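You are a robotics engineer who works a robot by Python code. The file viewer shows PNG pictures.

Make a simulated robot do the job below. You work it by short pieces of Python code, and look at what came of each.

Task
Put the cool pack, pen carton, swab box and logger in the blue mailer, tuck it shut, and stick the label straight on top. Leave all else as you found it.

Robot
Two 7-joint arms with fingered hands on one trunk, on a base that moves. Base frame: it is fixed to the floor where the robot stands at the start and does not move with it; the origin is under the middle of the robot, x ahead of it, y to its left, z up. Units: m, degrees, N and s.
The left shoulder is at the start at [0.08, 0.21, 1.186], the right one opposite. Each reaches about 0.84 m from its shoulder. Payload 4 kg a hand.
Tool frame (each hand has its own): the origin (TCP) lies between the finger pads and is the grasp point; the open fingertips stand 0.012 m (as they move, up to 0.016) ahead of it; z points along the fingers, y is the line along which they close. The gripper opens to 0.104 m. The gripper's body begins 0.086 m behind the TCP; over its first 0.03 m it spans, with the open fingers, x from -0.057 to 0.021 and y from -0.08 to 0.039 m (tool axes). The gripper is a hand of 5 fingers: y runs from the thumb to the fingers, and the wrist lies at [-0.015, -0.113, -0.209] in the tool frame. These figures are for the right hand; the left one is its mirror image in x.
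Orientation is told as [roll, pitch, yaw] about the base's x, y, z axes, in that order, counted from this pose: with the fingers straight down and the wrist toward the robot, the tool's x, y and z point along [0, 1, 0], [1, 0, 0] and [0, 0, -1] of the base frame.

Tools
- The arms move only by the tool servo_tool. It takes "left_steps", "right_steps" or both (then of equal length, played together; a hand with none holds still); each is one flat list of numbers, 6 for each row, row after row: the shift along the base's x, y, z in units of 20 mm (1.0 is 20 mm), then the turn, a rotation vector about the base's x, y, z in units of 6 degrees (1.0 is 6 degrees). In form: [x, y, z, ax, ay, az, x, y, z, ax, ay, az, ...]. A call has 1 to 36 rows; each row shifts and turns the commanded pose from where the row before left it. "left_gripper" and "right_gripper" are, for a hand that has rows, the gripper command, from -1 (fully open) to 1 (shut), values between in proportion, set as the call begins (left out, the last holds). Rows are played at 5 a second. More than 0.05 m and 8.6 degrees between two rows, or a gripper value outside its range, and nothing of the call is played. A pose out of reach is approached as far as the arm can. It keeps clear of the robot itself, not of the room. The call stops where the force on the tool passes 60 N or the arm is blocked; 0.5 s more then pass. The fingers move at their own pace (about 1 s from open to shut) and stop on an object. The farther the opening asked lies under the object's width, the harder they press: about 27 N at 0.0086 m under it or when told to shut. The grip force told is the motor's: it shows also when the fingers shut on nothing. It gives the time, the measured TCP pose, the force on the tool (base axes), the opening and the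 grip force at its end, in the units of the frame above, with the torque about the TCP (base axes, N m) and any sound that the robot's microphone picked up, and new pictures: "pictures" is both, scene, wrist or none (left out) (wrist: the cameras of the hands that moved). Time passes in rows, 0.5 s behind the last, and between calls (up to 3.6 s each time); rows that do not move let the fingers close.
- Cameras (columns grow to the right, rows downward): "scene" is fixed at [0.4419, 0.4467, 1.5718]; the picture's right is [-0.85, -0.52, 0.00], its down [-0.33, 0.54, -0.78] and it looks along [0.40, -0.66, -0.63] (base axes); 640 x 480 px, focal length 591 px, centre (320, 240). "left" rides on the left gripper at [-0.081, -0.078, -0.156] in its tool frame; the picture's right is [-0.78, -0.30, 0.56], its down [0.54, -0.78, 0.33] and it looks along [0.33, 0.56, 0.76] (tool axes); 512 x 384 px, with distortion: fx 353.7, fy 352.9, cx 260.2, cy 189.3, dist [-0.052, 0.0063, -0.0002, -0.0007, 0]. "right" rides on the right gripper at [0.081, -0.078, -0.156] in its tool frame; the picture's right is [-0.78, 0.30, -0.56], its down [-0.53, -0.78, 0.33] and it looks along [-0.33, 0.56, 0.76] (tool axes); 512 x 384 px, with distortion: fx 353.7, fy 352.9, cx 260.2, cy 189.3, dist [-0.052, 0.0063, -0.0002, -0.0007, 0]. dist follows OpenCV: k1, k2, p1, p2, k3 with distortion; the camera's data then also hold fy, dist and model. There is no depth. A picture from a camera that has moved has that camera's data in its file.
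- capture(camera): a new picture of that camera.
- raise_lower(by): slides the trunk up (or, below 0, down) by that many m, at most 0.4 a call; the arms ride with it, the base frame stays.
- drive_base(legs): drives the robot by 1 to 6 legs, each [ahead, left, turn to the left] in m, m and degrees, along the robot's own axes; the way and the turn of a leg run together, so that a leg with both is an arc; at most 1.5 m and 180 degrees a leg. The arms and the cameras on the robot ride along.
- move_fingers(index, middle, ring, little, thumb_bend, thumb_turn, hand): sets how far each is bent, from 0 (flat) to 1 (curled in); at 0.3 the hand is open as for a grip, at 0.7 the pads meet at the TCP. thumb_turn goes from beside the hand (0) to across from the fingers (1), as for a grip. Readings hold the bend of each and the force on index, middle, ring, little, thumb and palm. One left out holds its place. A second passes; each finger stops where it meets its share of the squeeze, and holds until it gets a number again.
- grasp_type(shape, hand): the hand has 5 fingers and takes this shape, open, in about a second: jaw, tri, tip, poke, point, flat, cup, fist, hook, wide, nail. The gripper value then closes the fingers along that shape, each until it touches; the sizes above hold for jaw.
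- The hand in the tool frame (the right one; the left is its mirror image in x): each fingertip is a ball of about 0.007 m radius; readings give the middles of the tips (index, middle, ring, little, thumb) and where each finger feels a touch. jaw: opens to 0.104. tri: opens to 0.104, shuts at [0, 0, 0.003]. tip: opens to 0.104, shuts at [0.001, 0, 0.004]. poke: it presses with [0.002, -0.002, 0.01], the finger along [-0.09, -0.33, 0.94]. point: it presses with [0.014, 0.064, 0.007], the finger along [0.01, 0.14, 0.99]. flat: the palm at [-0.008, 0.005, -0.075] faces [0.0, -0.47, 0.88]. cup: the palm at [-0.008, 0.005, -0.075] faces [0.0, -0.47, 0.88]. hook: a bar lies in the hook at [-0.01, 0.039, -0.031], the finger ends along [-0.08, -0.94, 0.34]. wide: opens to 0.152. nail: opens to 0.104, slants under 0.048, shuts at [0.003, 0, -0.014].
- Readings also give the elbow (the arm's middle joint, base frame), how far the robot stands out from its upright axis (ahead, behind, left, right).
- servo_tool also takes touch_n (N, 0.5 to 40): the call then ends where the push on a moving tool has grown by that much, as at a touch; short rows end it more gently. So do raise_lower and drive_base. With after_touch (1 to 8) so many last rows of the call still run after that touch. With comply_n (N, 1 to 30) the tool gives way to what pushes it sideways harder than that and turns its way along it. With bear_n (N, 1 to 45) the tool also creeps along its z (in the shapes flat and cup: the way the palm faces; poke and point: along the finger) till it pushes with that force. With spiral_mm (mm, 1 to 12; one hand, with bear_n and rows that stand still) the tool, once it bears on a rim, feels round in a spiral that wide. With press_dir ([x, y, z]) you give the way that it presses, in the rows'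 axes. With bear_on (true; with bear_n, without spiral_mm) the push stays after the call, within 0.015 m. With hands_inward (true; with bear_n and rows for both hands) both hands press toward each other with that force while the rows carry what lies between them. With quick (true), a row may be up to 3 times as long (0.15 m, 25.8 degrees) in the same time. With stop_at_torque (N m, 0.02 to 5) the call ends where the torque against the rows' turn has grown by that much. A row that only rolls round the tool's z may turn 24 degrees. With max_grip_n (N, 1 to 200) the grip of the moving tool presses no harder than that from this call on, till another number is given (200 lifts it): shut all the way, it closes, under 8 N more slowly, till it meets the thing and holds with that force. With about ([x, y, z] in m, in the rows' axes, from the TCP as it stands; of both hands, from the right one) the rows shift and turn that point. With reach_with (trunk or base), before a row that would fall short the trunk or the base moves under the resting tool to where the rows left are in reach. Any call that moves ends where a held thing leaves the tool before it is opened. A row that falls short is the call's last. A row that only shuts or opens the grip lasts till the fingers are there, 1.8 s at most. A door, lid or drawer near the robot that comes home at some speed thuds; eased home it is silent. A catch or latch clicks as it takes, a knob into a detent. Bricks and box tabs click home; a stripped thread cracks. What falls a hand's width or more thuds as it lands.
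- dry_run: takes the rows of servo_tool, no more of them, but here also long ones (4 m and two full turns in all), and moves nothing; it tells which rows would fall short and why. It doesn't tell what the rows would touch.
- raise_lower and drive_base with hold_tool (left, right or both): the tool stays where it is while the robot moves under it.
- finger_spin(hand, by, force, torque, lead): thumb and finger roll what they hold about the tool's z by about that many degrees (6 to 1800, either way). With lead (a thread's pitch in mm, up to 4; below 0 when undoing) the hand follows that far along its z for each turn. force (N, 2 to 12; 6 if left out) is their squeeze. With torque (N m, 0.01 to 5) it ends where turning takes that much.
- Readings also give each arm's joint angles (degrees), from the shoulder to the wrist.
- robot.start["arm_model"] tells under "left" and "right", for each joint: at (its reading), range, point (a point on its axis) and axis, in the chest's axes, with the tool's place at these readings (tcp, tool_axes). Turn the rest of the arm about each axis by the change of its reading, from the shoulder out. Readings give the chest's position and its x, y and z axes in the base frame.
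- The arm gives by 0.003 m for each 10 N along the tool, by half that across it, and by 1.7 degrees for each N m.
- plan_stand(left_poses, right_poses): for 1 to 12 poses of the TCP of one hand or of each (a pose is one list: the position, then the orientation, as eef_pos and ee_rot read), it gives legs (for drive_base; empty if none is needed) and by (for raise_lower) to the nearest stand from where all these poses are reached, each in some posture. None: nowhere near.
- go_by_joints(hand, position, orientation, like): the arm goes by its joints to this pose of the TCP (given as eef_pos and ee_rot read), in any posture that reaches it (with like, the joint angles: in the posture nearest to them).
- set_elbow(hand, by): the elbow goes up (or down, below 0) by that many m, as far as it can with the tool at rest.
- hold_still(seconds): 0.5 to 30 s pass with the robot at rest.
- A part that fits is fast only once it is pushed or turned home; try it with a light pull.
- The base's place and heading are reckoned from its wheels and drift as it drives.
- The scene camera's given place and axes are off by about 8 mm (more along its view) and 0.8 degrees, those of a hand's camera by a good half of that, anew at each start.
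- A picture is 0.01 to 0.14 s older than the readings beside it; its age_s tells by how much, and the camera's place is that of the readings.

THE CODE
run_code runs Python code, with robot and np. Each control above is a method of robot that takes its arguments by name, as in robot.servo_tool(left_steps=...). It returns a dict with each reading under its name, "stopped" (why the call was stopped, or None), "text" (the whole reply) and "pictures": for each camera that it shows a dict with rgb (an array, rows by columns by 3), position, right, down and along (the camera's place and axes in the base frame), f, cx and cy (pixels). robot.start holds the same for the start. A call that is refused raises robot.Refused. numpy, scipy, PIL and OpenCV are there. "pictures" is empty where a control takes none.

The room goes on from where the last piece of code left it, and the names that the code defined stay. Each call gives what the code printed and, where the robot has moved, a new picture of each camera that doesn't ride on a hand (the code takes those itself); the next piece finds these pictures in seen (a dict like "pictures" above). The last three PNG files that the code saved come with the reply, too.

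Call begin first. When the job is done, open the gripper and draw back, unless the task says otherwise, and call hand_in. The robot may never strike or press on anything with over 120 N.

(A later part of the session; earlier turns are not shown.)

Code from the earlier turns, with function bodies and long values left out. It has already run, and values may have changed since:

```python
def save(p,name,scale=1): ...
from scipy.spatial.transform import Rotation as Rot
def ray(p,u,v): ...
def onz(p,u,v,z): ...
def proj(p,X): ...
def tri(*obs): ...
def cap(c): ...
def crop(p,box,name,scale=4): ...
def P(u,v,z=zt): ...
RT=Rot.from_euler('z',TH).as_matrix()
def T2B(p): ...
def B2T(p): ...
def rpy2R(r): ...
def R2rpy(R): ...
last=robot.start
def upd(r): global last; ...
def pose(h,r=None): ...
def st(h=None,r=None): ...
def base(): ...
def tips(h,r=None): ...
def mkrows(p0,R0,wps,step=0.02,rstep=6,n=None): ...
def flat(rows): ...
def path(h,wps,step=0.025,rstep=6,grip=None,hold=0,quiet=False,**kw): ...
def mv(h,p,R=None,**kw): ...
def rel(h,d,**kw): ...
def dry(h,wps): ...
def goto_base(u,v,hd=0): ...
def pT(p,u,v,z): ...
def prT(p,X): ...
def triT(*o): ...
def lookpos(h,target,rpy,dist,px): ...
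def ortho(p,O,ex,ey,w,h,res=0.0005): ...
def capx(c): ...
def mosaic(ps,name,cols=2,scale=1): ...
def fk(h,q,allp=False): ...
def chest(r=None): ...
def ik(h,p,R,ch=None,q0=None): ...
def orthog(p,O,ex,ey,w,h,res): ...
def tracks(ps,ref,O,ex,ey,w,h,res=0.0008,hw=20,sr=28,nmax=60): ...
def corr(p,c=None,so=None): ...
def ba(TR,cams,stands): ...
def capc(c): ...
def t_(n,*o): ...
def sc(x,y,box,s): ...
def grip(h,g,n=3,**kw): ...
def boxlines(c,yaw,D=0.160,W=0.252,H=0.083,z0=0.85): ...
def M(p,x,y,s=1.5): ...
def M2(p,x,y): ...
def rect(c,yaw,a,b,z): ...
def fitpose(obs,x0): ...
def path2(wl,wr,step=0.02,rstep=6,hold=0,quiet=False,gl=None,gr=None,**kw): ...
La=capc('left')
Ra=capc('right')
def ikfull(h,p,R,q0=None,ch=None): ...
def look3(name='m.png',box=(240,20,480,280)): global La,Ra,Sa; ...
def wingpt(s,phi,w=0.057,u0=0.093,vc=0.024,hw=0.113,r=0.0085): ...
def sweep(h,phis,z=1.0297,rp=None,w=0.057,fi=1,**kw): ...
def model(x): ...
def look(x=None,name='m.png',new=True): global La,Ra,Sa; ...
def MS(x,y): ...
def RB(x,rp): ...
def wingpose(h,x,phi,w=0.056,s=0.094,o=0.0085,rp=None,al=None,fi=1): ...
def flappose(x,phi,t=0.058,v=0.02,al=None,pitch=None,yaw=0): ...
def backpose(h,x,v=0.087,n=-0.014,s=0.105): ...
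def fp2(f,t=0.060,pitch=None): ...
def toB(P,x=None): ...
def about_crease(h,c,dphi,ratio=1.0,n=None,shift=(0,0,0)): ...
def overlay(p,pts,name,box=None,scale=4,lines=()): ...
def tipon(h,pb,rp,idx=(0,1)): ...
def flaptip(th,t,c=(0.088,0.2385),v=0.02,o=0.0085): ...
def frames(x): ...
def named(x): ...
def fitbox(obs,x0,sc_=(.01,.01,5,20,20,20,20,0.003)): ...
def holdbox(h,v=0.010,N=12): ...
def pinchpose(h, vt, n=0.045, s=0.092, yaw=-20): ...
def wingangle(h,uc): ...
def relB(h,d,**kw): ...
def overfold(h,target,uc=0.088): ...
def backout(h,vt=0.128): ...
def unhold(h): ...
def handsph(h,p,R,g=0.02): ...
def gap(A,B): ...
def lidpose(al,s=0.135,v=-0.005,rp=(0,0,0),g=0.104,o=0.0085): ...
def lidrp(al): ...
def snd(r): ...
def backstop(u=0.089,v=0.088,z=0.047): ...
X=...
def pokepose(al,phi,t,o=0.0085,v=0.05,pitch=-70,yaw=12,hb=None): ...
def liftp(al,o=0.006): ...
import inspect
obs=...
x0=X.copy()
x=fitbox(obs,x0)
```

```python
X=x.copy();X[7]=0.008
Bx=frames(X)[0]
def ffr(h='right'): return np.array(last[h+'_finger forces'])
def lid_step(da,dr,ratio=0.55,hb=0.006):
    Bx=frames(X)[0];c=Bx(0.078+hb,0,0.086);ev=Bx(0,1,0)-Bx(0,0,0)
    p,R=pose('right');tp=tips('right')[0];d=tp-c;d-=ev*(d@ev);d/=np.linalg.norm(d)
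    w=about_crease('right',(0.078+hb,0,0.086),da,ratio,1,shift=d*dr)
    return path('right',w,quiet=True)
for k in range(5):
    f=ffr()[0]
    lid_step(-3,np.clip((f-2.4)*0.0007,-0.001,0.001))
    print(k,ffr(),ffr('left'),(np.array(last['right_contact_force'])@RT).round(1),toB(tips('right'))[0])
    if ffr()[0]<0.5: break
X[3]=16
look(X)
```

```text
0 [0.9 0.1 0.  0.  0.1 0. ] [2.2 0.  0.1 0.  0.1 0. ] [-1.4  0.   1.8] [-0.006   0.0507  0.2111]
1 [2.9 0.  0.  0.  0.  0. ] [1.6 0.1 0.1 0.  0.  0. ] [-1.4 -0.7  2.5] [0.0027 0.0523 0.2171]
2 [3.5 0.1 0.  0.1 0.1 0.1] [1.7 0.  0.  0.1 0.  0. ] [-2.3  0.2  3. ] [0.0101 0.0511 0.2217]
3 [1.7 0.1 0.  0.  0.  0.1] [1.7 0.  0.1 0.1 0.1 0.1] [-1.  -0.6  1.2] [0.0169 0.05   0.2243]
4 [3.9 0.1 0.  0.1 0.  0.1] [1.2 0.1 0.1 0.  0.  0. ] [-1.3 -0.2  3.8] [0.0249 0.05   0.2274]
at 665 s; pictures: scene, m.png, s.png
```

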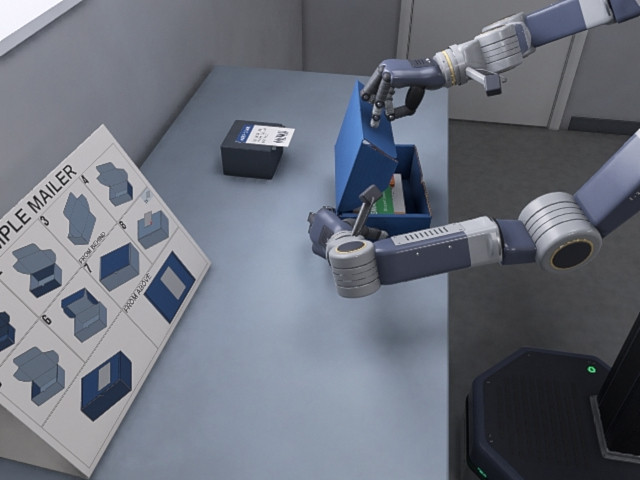

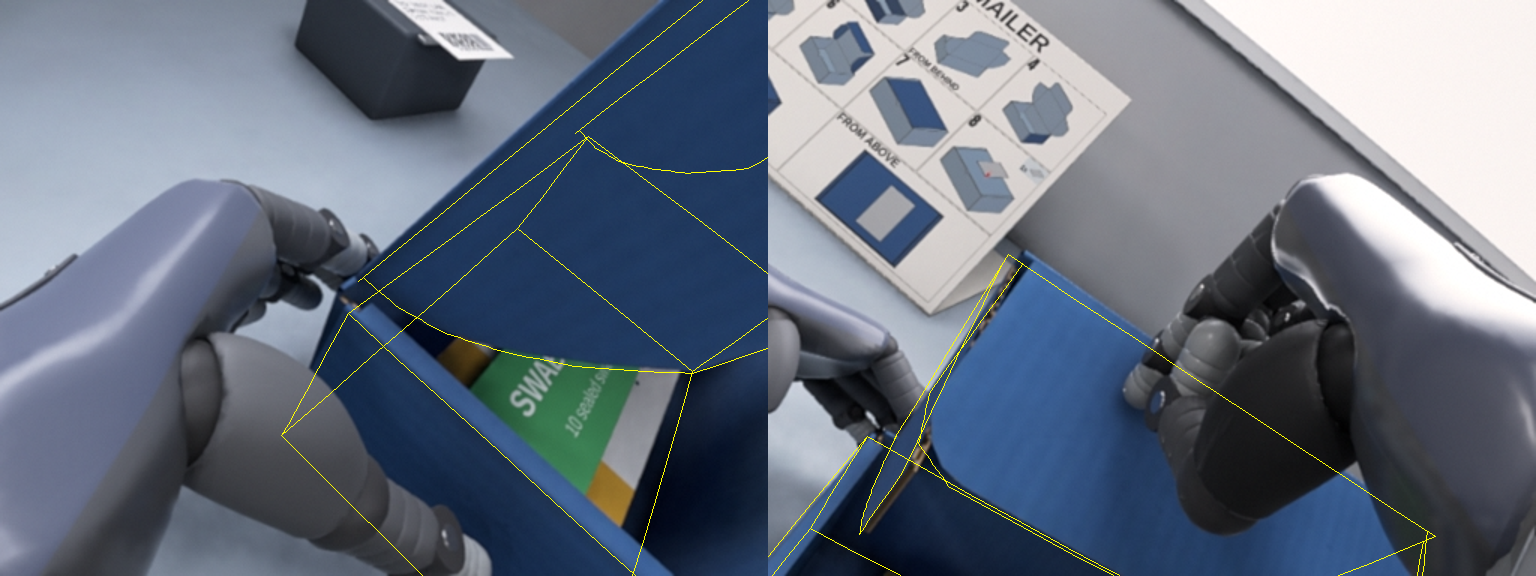

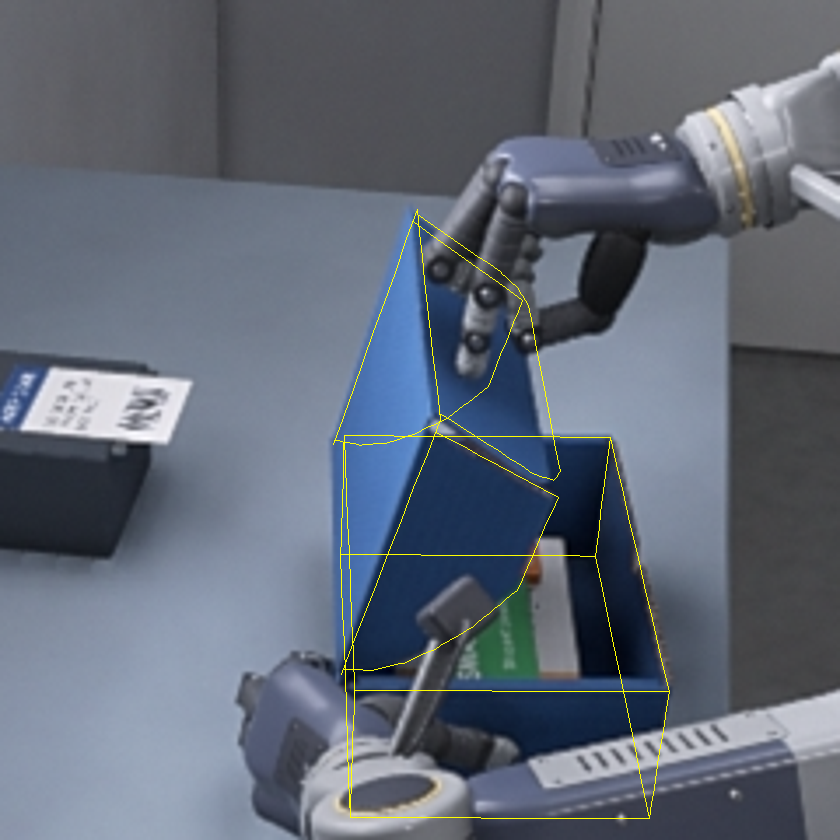

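```python
for k in range(9):
    f=ffr()[0]
    lid_step(-3,np.clip((f-2.4)*0.0005,-0.0008,0.0008))
    print(k,ffr(),ffr('left'),(np.array(last['right_contact_force'])@RT).round(1),toB(tips('right'))[0])
    if ffr()[0]<0.5: break
X[3]=-10
look(X);st('right')
```

```text
0 [2.5 0.  0.  0.1 0.  0.1] [2. 0. 0. 0. 0. 0.] [-0.7  0.1  2. ] [0.0361 0.0505 0.2316]
1 [2.7 0.1 0.  0.  0.  0.1] [1.7 0.  0.  0.  0.  0. ] [-0.9 -0.5  2.6] [0.0392 0.0522 0.2346]
2 [3.8 0.  0.  0.  0.  0.1] [2.3 0.  0.  0.1 0.  0. ] [-1.  -0.9  3. ] [0.048  0.0515 0.2354]
3 [1.7 0.  0.  0.  0.1 0.1] [1.9 0.  0.  0.1 0.  0. ] [-1.3 -0.3  0.8] [0.0575 0.0486 0.2385]
4 [2.7 0.  0.  0.  0.1 0. ] [1.1 0.  0.  0.  0.1 0. ] [-1.3 -0.3  2.8] [0.0625 0.0503 0.2387]
5 [3.3 0.  0.  0.  0.1 0. ] [1.7 0.1 0.  0.  0.  0. ] [-0.8 -0.6  2.9] [0.0687 0.0508 0.2382]
6 [3.1 0.  0.  0.  0.  0.1] [1.5 0.1 0.  0.  0.  0.1] [-0.2 -0.3  2.7] [0.0794 0.0501 0.2396]
7 [2.3 0.  0.1 0.1 0.  0. ] [1.9 0.  0.1 0.  0.1 0.1] [-1.  -0.6  2.8] [0.0893 0.0507 0.2398]
8 [2.6 0.1 0.1 0.1 0.1 0. ] [0.5 0.  0.1 0.1 0.  0. ] [ 0.3 -0.4  3.2] [0.1003 0.0499 0.2395]
right p [0.101  0.0815 1.0917] rpy [  3.4 -19.7  15.8] F [ 0.3 -0.4  3.2] w 0.0 gf 0.0 ff [2.6, 0.1, 0.1, 0.1, 0.1, 0.0] q [8.2, 70.9, -68.6, 78.3, 26.0, -64.2, 51.3]
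at 672 s; pictures: scene, m.png, s.png
```

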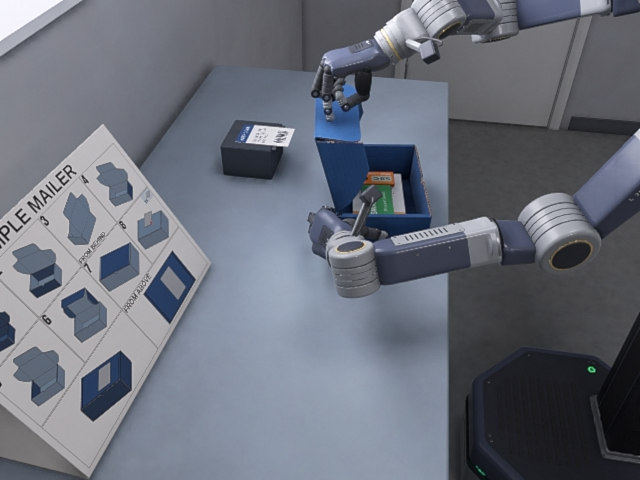

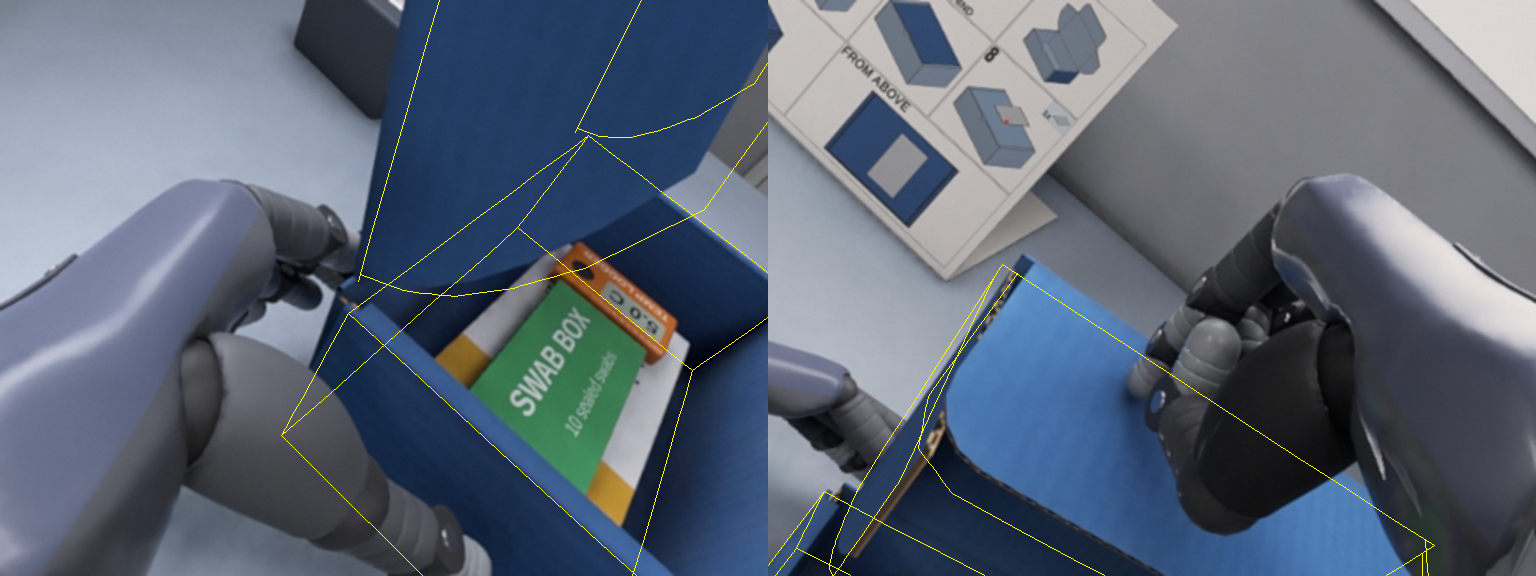

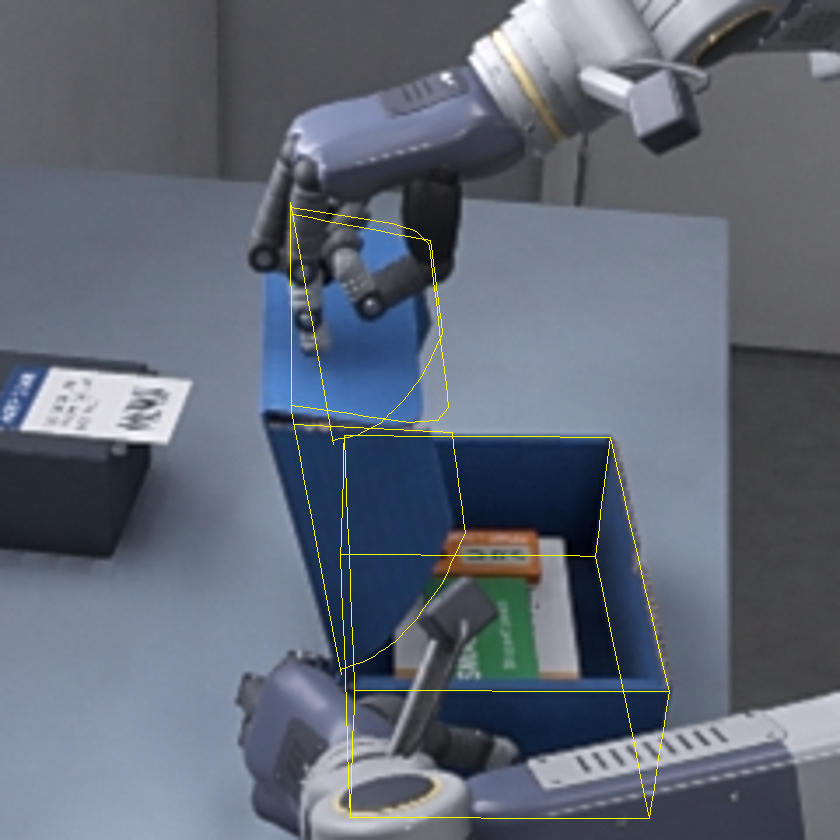

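```python
relB('right',[0,0,0.02])
path('right',[(Bx(0.02,0.02,0.32),RB(X,[0,-35,15])),(Bx(-0.10,-0.03,0.30),RB(X,[0,-60,10]))])
look(X)
```

```text
right p [0.1012 0.0832 1.1106] rpy [  3.2 -19.8  15.9] F [-0.6 -0.1  0.8] w 0.0 gf 0.1 ff [0.0, 0.0, 0.0, 0.1, 0.0, 0.0] q [8.1, 73.5, -68.3, 78.4, 28.2, -65.6, 51.3]
right p [-0.0873 -0.033   1.1493] rpy [  0.  -59.6  20. ] F [-0.2 -1.3 -0.8] w 0.0 gf 0.0 ff [0.1, 0.0, 0.0, 0.0, 0.0, 0.0] q [72.6, 36.7, -116.9, 134.4, -42.6, -44.7, 66.1]
at 675 s; pictures: scene, m.png, s.png
```

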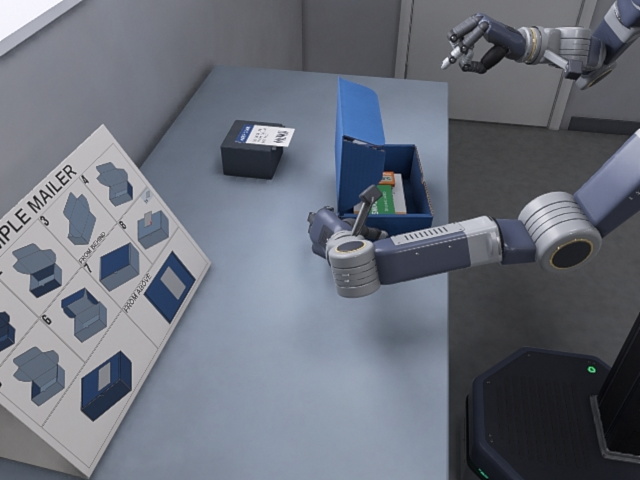

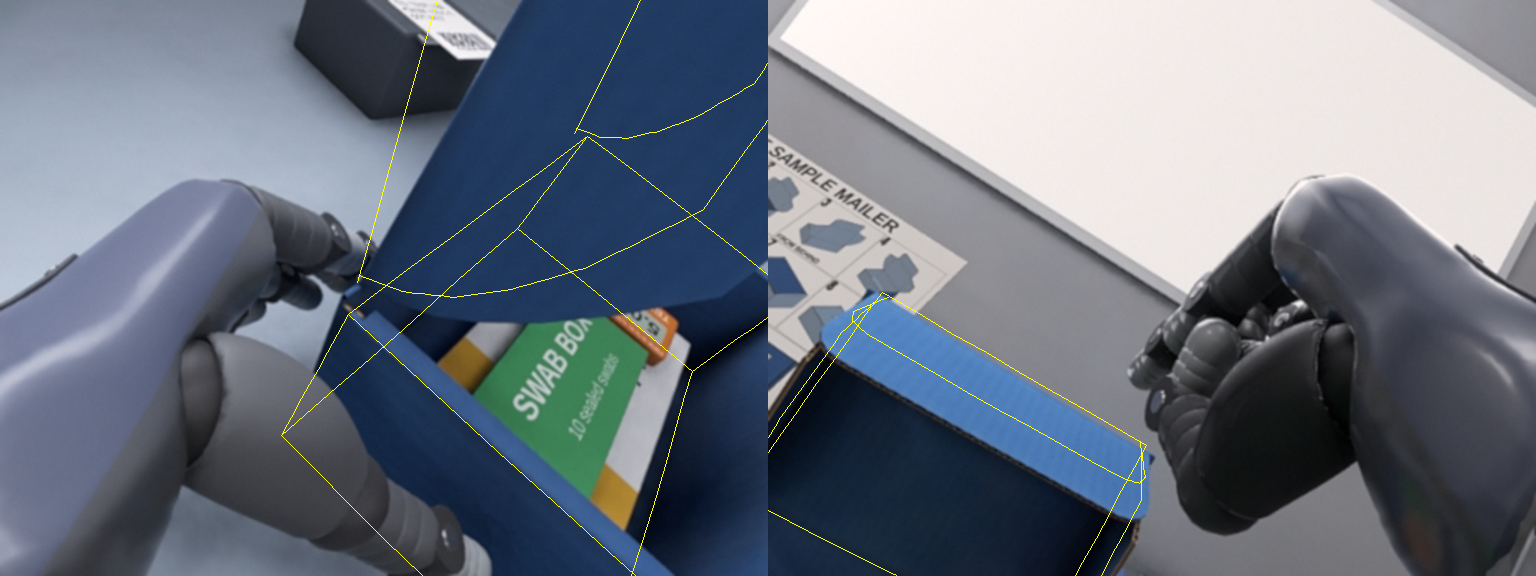

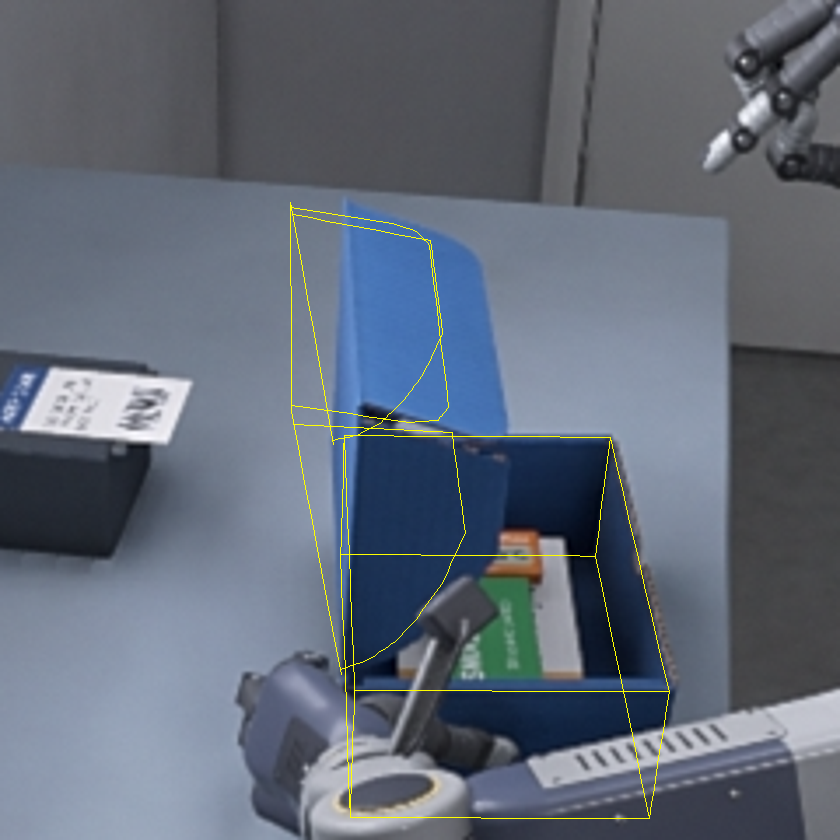

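```python
obs=[('FLt',MS(673,690)),('FRt',MS(611,437)),('lidL',MS(361,407)),('lidR',MS(347,200)),('hingeL',MS(347,680)),('lidL',M(Ra,868,293)),('lidR',M(Ra,1154,456)),('BLt',M(La,345,308))]
x0=X.copy();x0[3]=1;x0[6]=103;x0[7]=0.002
x=fitbox(obs,x0)
look(x,new=False)
```

```text
fit [  0.0075   0.0166   9.7906   0.6641 100.      96.     103.       0.0032] res [-2.2  0.3 -0.8 -0.2 -0.5 -0.3  0.8 -0.7 -0.  -2.2  0.2 -2.2  0.9 -0.2 -0.1  0.8]
at 675 s; pictures: m.png, s.png
```

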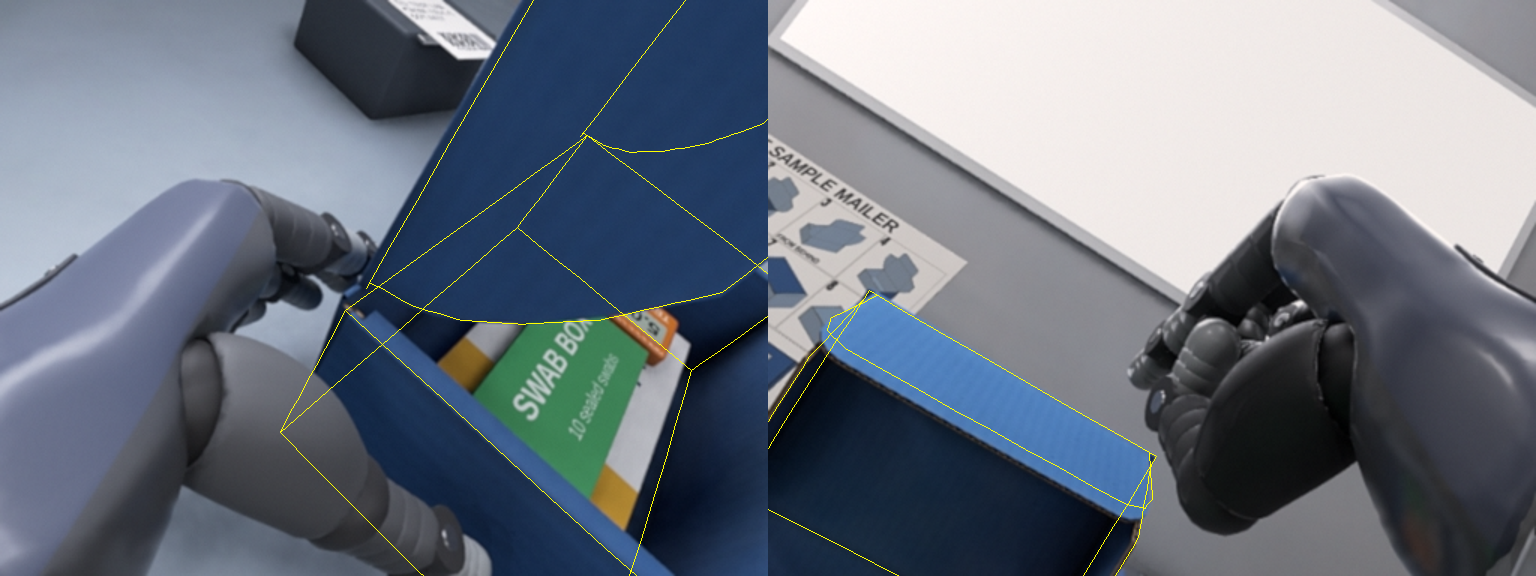

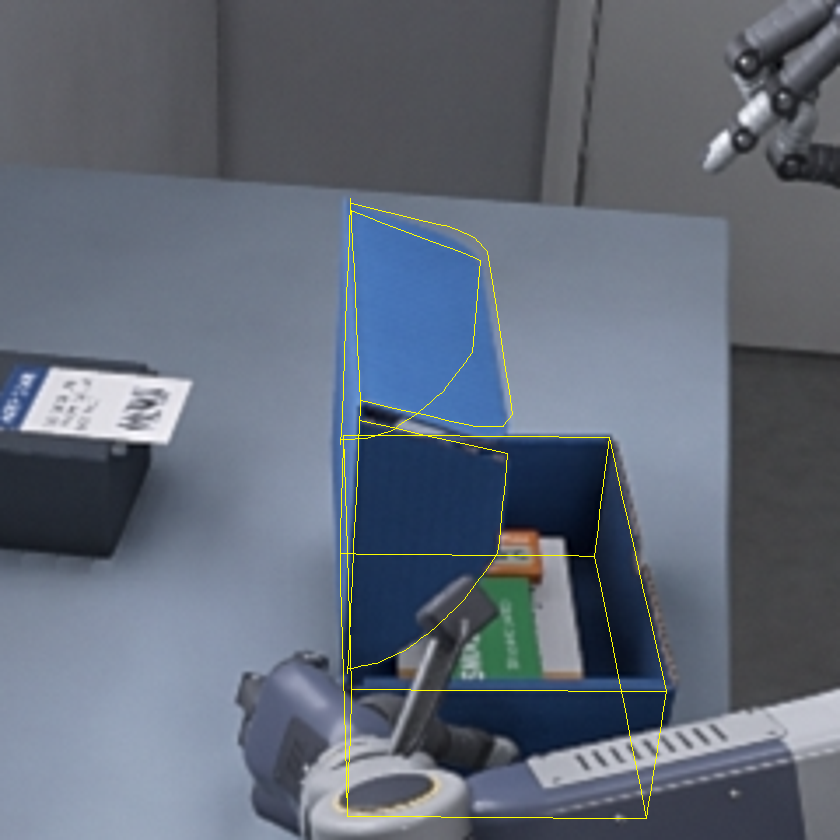

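```python
X=x.copy();X[6]=108
Bx,Ld,Wg,Fp=frames(X)
Rp=RB(X,[0,-80,0]);Pp=Fp(0.030,-0.01)
pre=Fp(0.105,-0.01,0.004)
xe=X.copy();xe[3]=-10;xe[6]=45
print(toB(np.array([Pp,pre,frames(xe)[3](0.03,-0.01)])))
print(dry('right',[(pre,Rp),(Pp,Rp),(frames(xe)[3](0.03,-0.01)+[0,0,-0.01],RB(X,[0,-40,0])),(frames(xe)[3](0.03,-0.01),RB(X,[0,0,0]))]))
```

```text
[[ 0.051  -0.01    0.2304]
 [-0.0214 -0.01    0.2102]
 [ 0.0907 -0.01    0.2622]]
every row is in reach
right fingertips at the last pose, as now bent (base frame): [[0.931, -0.379, 1.11], [0.935, -0.391, 1.16], [0.94, -0.407, 1.168], [0.945, -0.418, 1.175], [0.927, -0.378, 1.154]]
{'stopped': None, 'text': 'every row is in reach\nright fingertips at the last pose, as now bent (base frame): [[0.931, -0.379, 1.11], [0.935, -0.391, 1.16], [0.94, -0.407, 1.168], [0.945, -0.418, 1.175], [0.927, -0.378, 1.154]]', 'every row is in reach': '', 'right fingertips at the last pose, as now bent (base frame)': [[0.931, -0.379, 1.11], [0.935, -0.391, 1.16], [0.94, -0.407, 1.168], [0.945, -0.418, 1.175], [0.927, -0.378, 1.154]], 'pictures': {}}
at 675 s; pictures: scene
```

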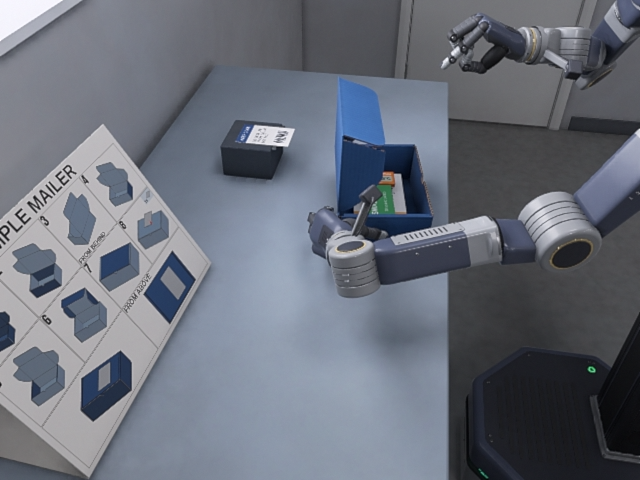

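```python
upd(robot.grasp_type(shape='tri',hand='right'))
path('right',[(pre+[-0.02,0,0.01],Rp),(pre,Rp)],grip=-0.2)
look(X);print(toB(tips('right')))
```

```text
right p [-0.0115  0.0052  1.0602] rpy [ -0.5 -80.1  10.4] F [-0.4 -0.6 -0.2] w 0.0638 gf 0.0 ff [0.0, 0.0, 0.0, 0.0, 0.0, 0.0] q [61.5, 13.0, -108.1, 92.0, -120.3, -45.6, 124.1]
[[-0.0103  0.0003  0.2465]
 [-0.01   -0.0176  0.2466]
 [-0.0766 -0.0331  0.2132]
 [-0.0829 -0.0448  0.213 ]
 [-0.0239 -0.0082  0.1712]]
at 678 s; pictures: scene, m.png, s.png
```

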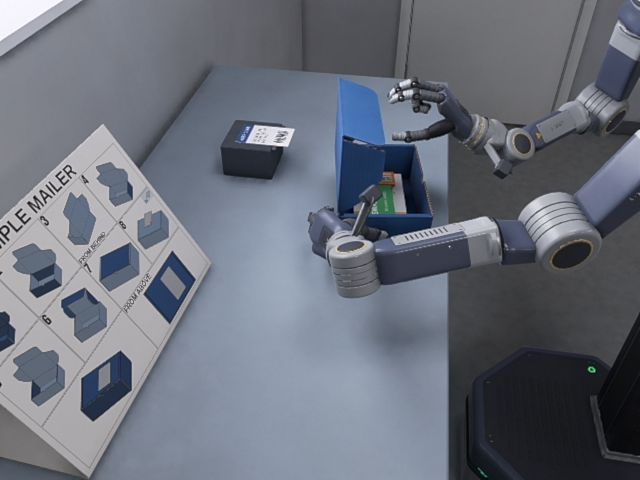

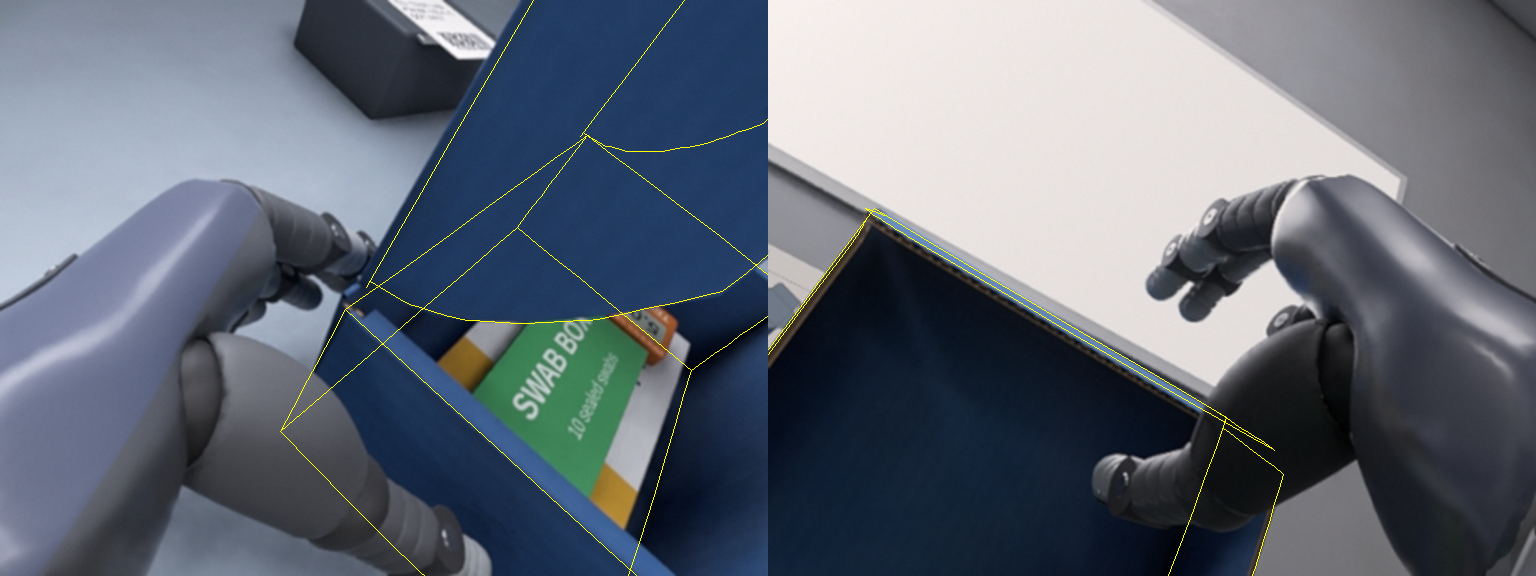

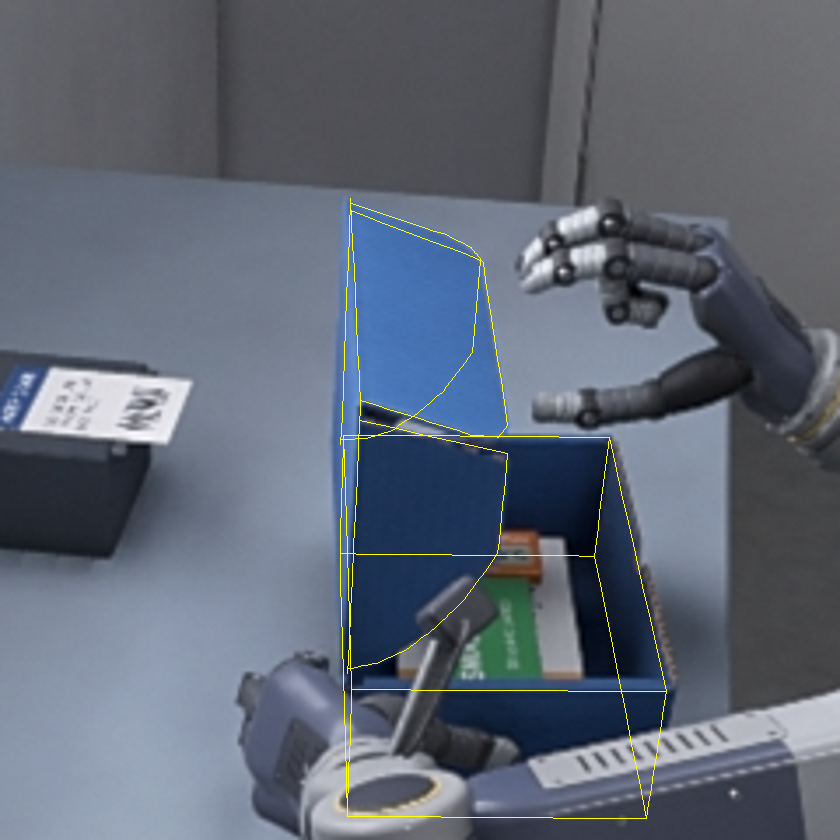

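```python
Rp=RB(X,[0,-86,0])
path('right',[(Fp(0.07,-0.01,0.002),Rp),(Pp,Rp)],step=0.008,touch_n=2.5)
if not last['stopped']:
    grip('right',1,8,max_grip_n=18)
print(last.get('right_touch'));look(X);print(toB(tips('right')));print([k for k in last if 'torque' in k])
```

```text
right p [0.0598 0.0159 1.0831] rpy [ -3.1 -85.9  13.1] F [-0.1  0.4  0.7] w 0.0638 gf 0.0 ff [0.0, 0.0, 0.0, 0.0, 0.0, 0.0] q [24.1, 25.0, -75.3, 77.9, -115.8, -51.7, 129.9]
right p [0.0591 0.0146 1.0838] rpy [ -0.1 -86.6  10. ] F [-0.2 -0.   4. ] w 0.0 gf 18.2 ff [11.9, 7.8, 0.1, 0.0, 15.4, 0.1] q [23.9, 25.2, -75.2, 77.5, -116.0, -52.5, 130.3]
[[0.0108, 0.0005, 0.0066], [-0.0076, 0.0008, 0.0058], None, None, [0.0012, -0.0041, 0.0011]]
[[ 0.0562 -0.0003  0.239 ]
 [ 0.0539 -0.0203  0.2388]
 [-0.0142 -0.0351  0.2316]
 [-0.0192 -0.0476  0.2316]
 [ 0.0515 -0.0094  0.2259]]
['left_wrist_torque', 'right_wrist_torque']
at 685 s; pictures: scene, m.png, s.png
```

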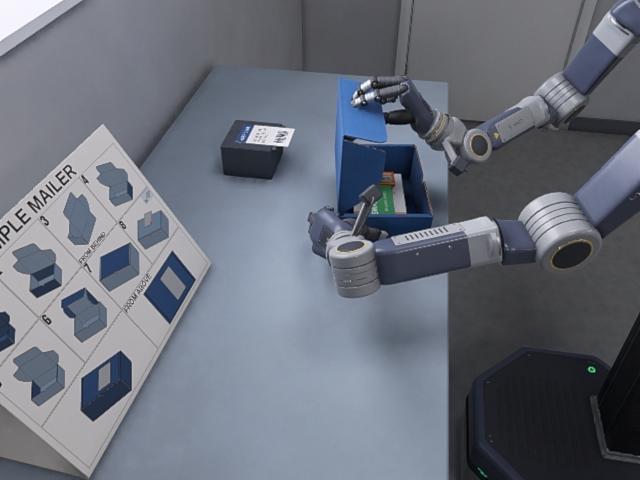

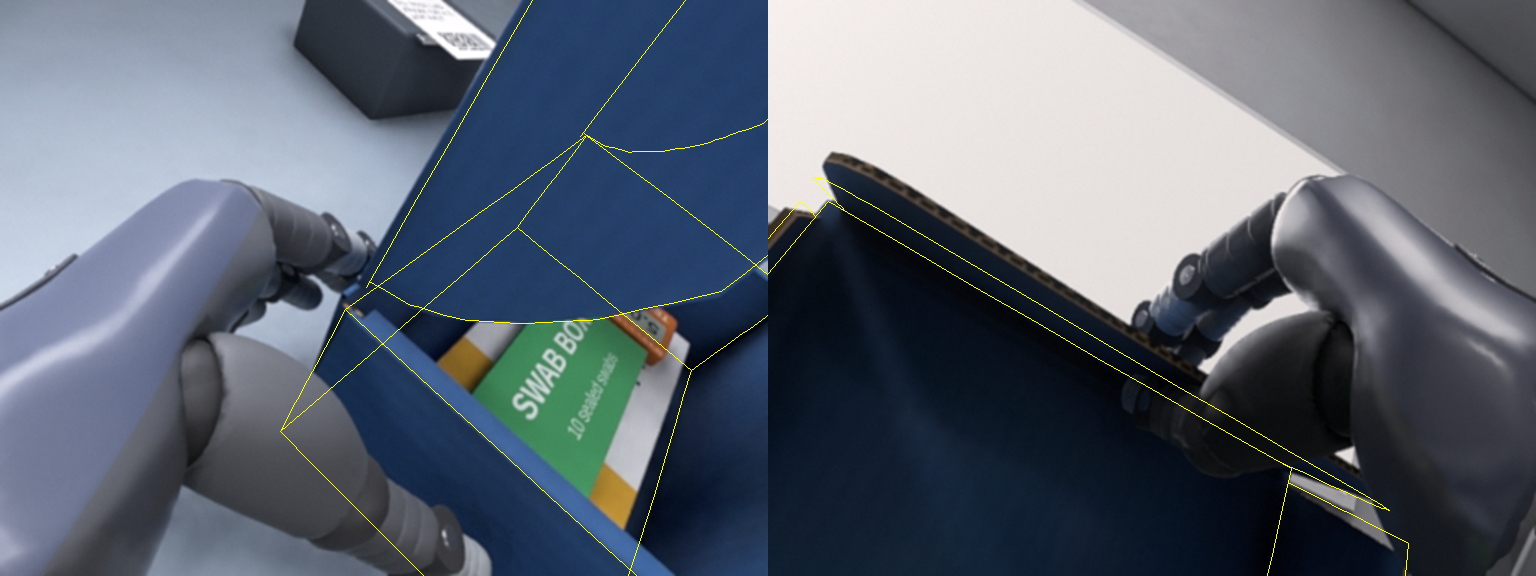

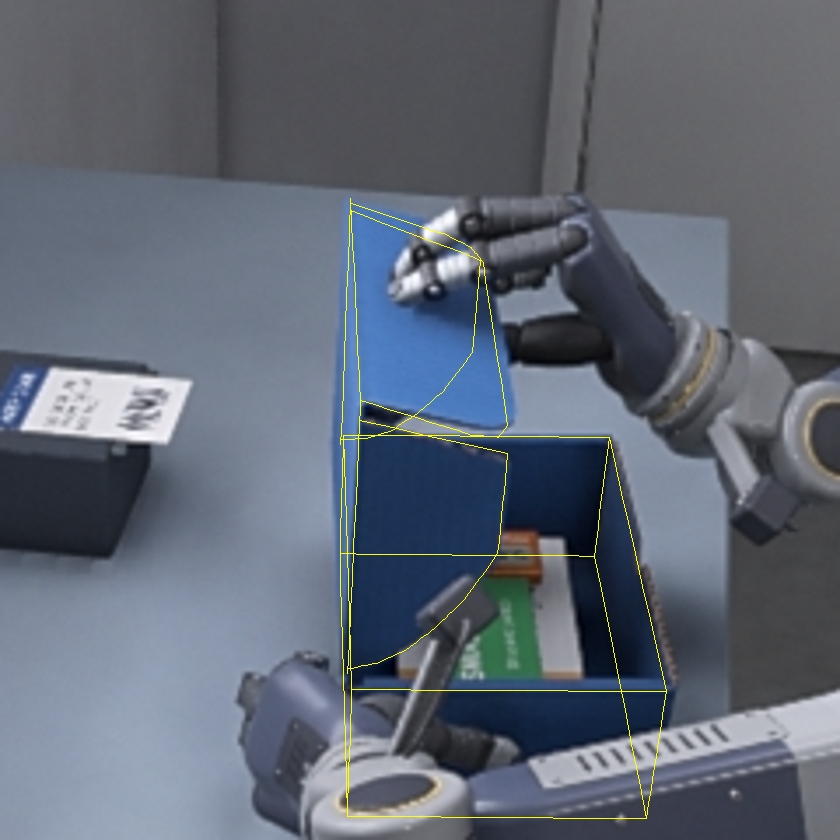

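```python
def FB(h='right'):
    Rz=Rot.from_euler('z',X[2],degrees=True).as_matrix()
    return np.array(last[h+'_contact_force'])@RT@Rz, np.array(last[h+'_wrist_torque'])@RT@Rz
cre=np.array([0.080,0,0.239])
def unf(d=-6,du=0.002):
    global cre
    F,Tq=FB();dz=np.clip((F[2]-2.5)*0.0003,-0.0015,0.001)
    sh=Bx(du,0,dz)-Bx(0,0,0)
    path('right',about_crease('right',cre,d,1.0,2,shift=sh),quiet=True,hold=3);cre=cre+[du,0,dz]
    F,Tq=FB();r_=toB(pose('right')[0])-cre
    print('pitch',R2rpy(RB(X,[0,0,0])@RB(X,[0,0,0]).T@pose('right')[1]).round(1),'F',F.round(1),'Mcrease',(Tq+np.cross(r_*[1,0,1],F)).round(2),ffr(),ffr('left')[0],cre)
for k in range(5): unf()
X[6]=80;X[3]=-3
look(X)
```

```text
pitch [ -0.1 -80.6   9.8] F [ 0.6 -1.4  3.7] Mcrease [ 0.   -0.06  0.05] [11.5  7.7  0.   0.1 15.2  0. ] 0.0 [0.082  0.     0.2394]
pitch [  0.5 -74.5   9.6] F [ 1.6 -0.4  3.8] Mcrease [ 0.05 -0.07  0.03] [11.7  8.4  0.   0.1 15.6  0. ] 0.0 [0.084  0.     0.2398]
pitch [  0.7 -68.6   9.3] F [ 1.1 -1.5  2.9] Mcrease [ 0.06 -0.03  0.05] [12.5  5.9  0.1  0.  15.4  0.1] 0.1 [0.086  0.     0.2402]
pitch [  0.3 -62.3   9.8] F [ 1.6 -1.4  3.8] Mcrease [ 0.07 -0.04  0.07] [13.2  5.9  0.   0.  15.8  0. ] 0.0 [0.088  0.     0.2403]
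pitch [ -0.  -56.3  10. ] F [ 0.4 -0.3  4.4] Mcrease [ 0.06 -0.06 -0.03] [13.5  6.6  0.   0.  16.3  0. ] 0.0 [0.09   0.     0.2407]
at 691 s; pictures: scene, m.png, s.png
```

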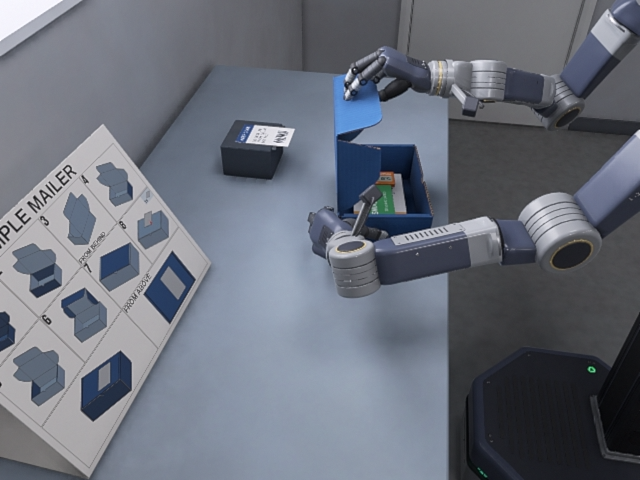

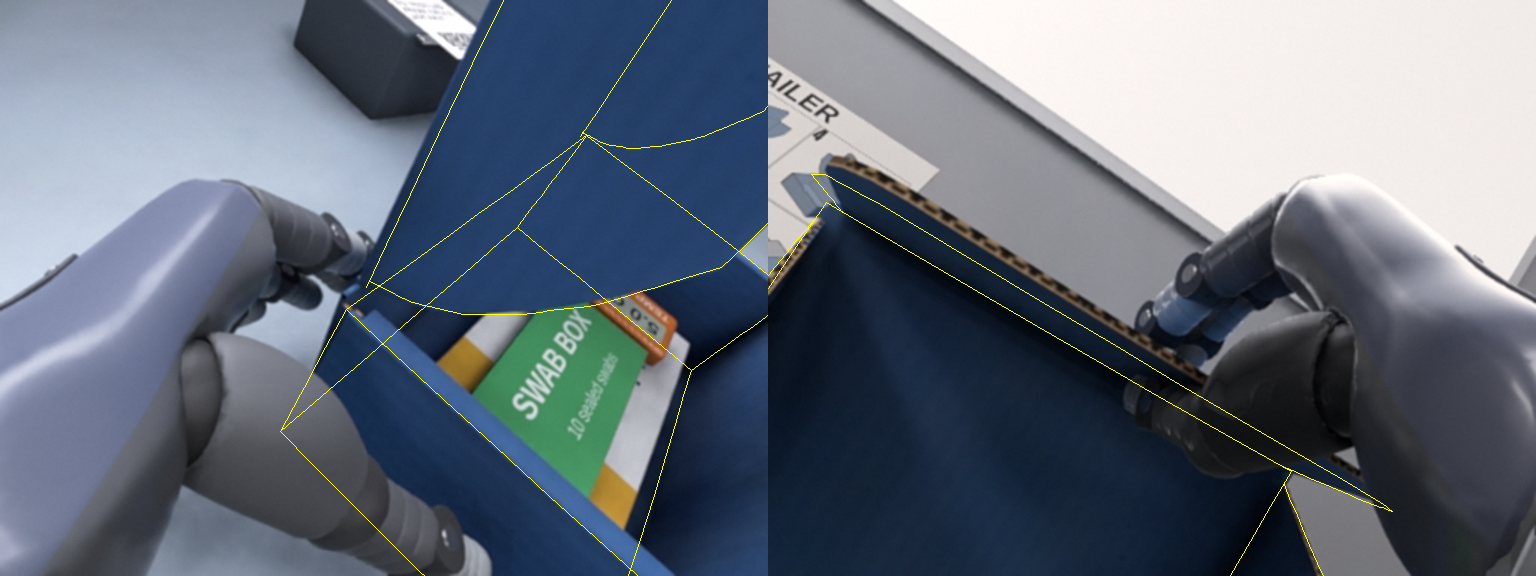

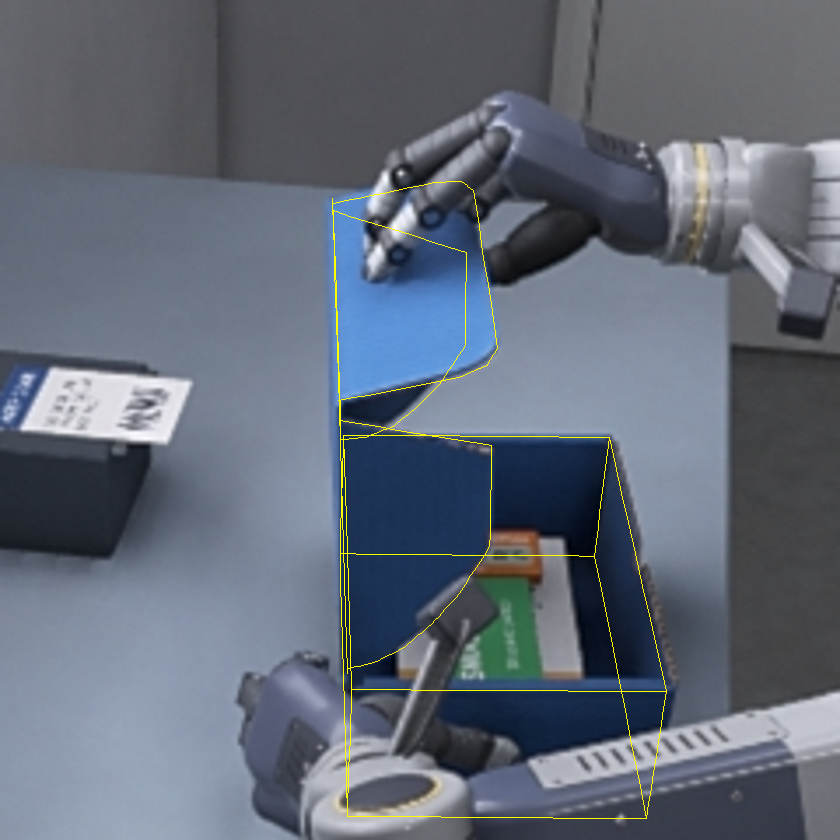

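```python
for k in range(6): unf(-6,0.001)
X[6]=45;X[3]=-5
look(X);st('right')
```

```text
pitch [  0.4 -50.2   9.7] F [ 0.5 -0.7  2.7] Mcrease [ 0.04 -0.1  -0.04] [12.4  6.6  0.1  0.  16.4  0. ] 0.1 [0.091  0.     0.2413]
pitch [  0.2 -44.1   9.8] F [ 0.9 -0.8  3.4] Mcrease [ 0.06 -0.12 -0.04] [13.   6.8  0.   0.  16.7  0. ] 0.0 [0.092  0.     0.2413]
pitch [  0.2 -38.4   9.5] F [-0.4 -1.2  1.9] Mcrease [ 0.05 -0.06  0.02] [12.1  5.7  0.   0.  16.4  0. ] 0.0 [0.093  0.     0.2416]
pitch [  0.5 -32.4   9.8] F [0.4 2.1 2. ] Mcrease [-0.05 -0.13 -0.11] [12.1  6.2  0.   0.  16.5  0.1] 0.0 [0.094  0.     0.2414]
pitch [ -0.  -26.5   9.6] F [0.6 0.8 1.5] Mcrease [-0.01 -0.1  -0.06] [12.6  5.6  0.1  0.1 16.5  0. ] 0.0 [0.095  0.     0.2413]
pitch [  0.1 -20.1   9.6] F [1.4 1.  2.7] Mcrease [ 0.   -0.05 -0.08] [12.8  6.1  0.   0.  16.8  0. ] 0.0 [0.096 0.    0.241]
right p [0.0861 0.0191 1.1136] rpy [  0.1 -20.1   9.6] F [1.2 1.2 2.7] w 0.0001 gf 18.2 ff [12.8, 6.1, 0.0, 0.0, 16.8, 0.0] q [5.0, 57.0, -46.2, 88.5, 9.4, -79.8, 37.1]
at 698 s; pictures: scene, m.png, s.png
```

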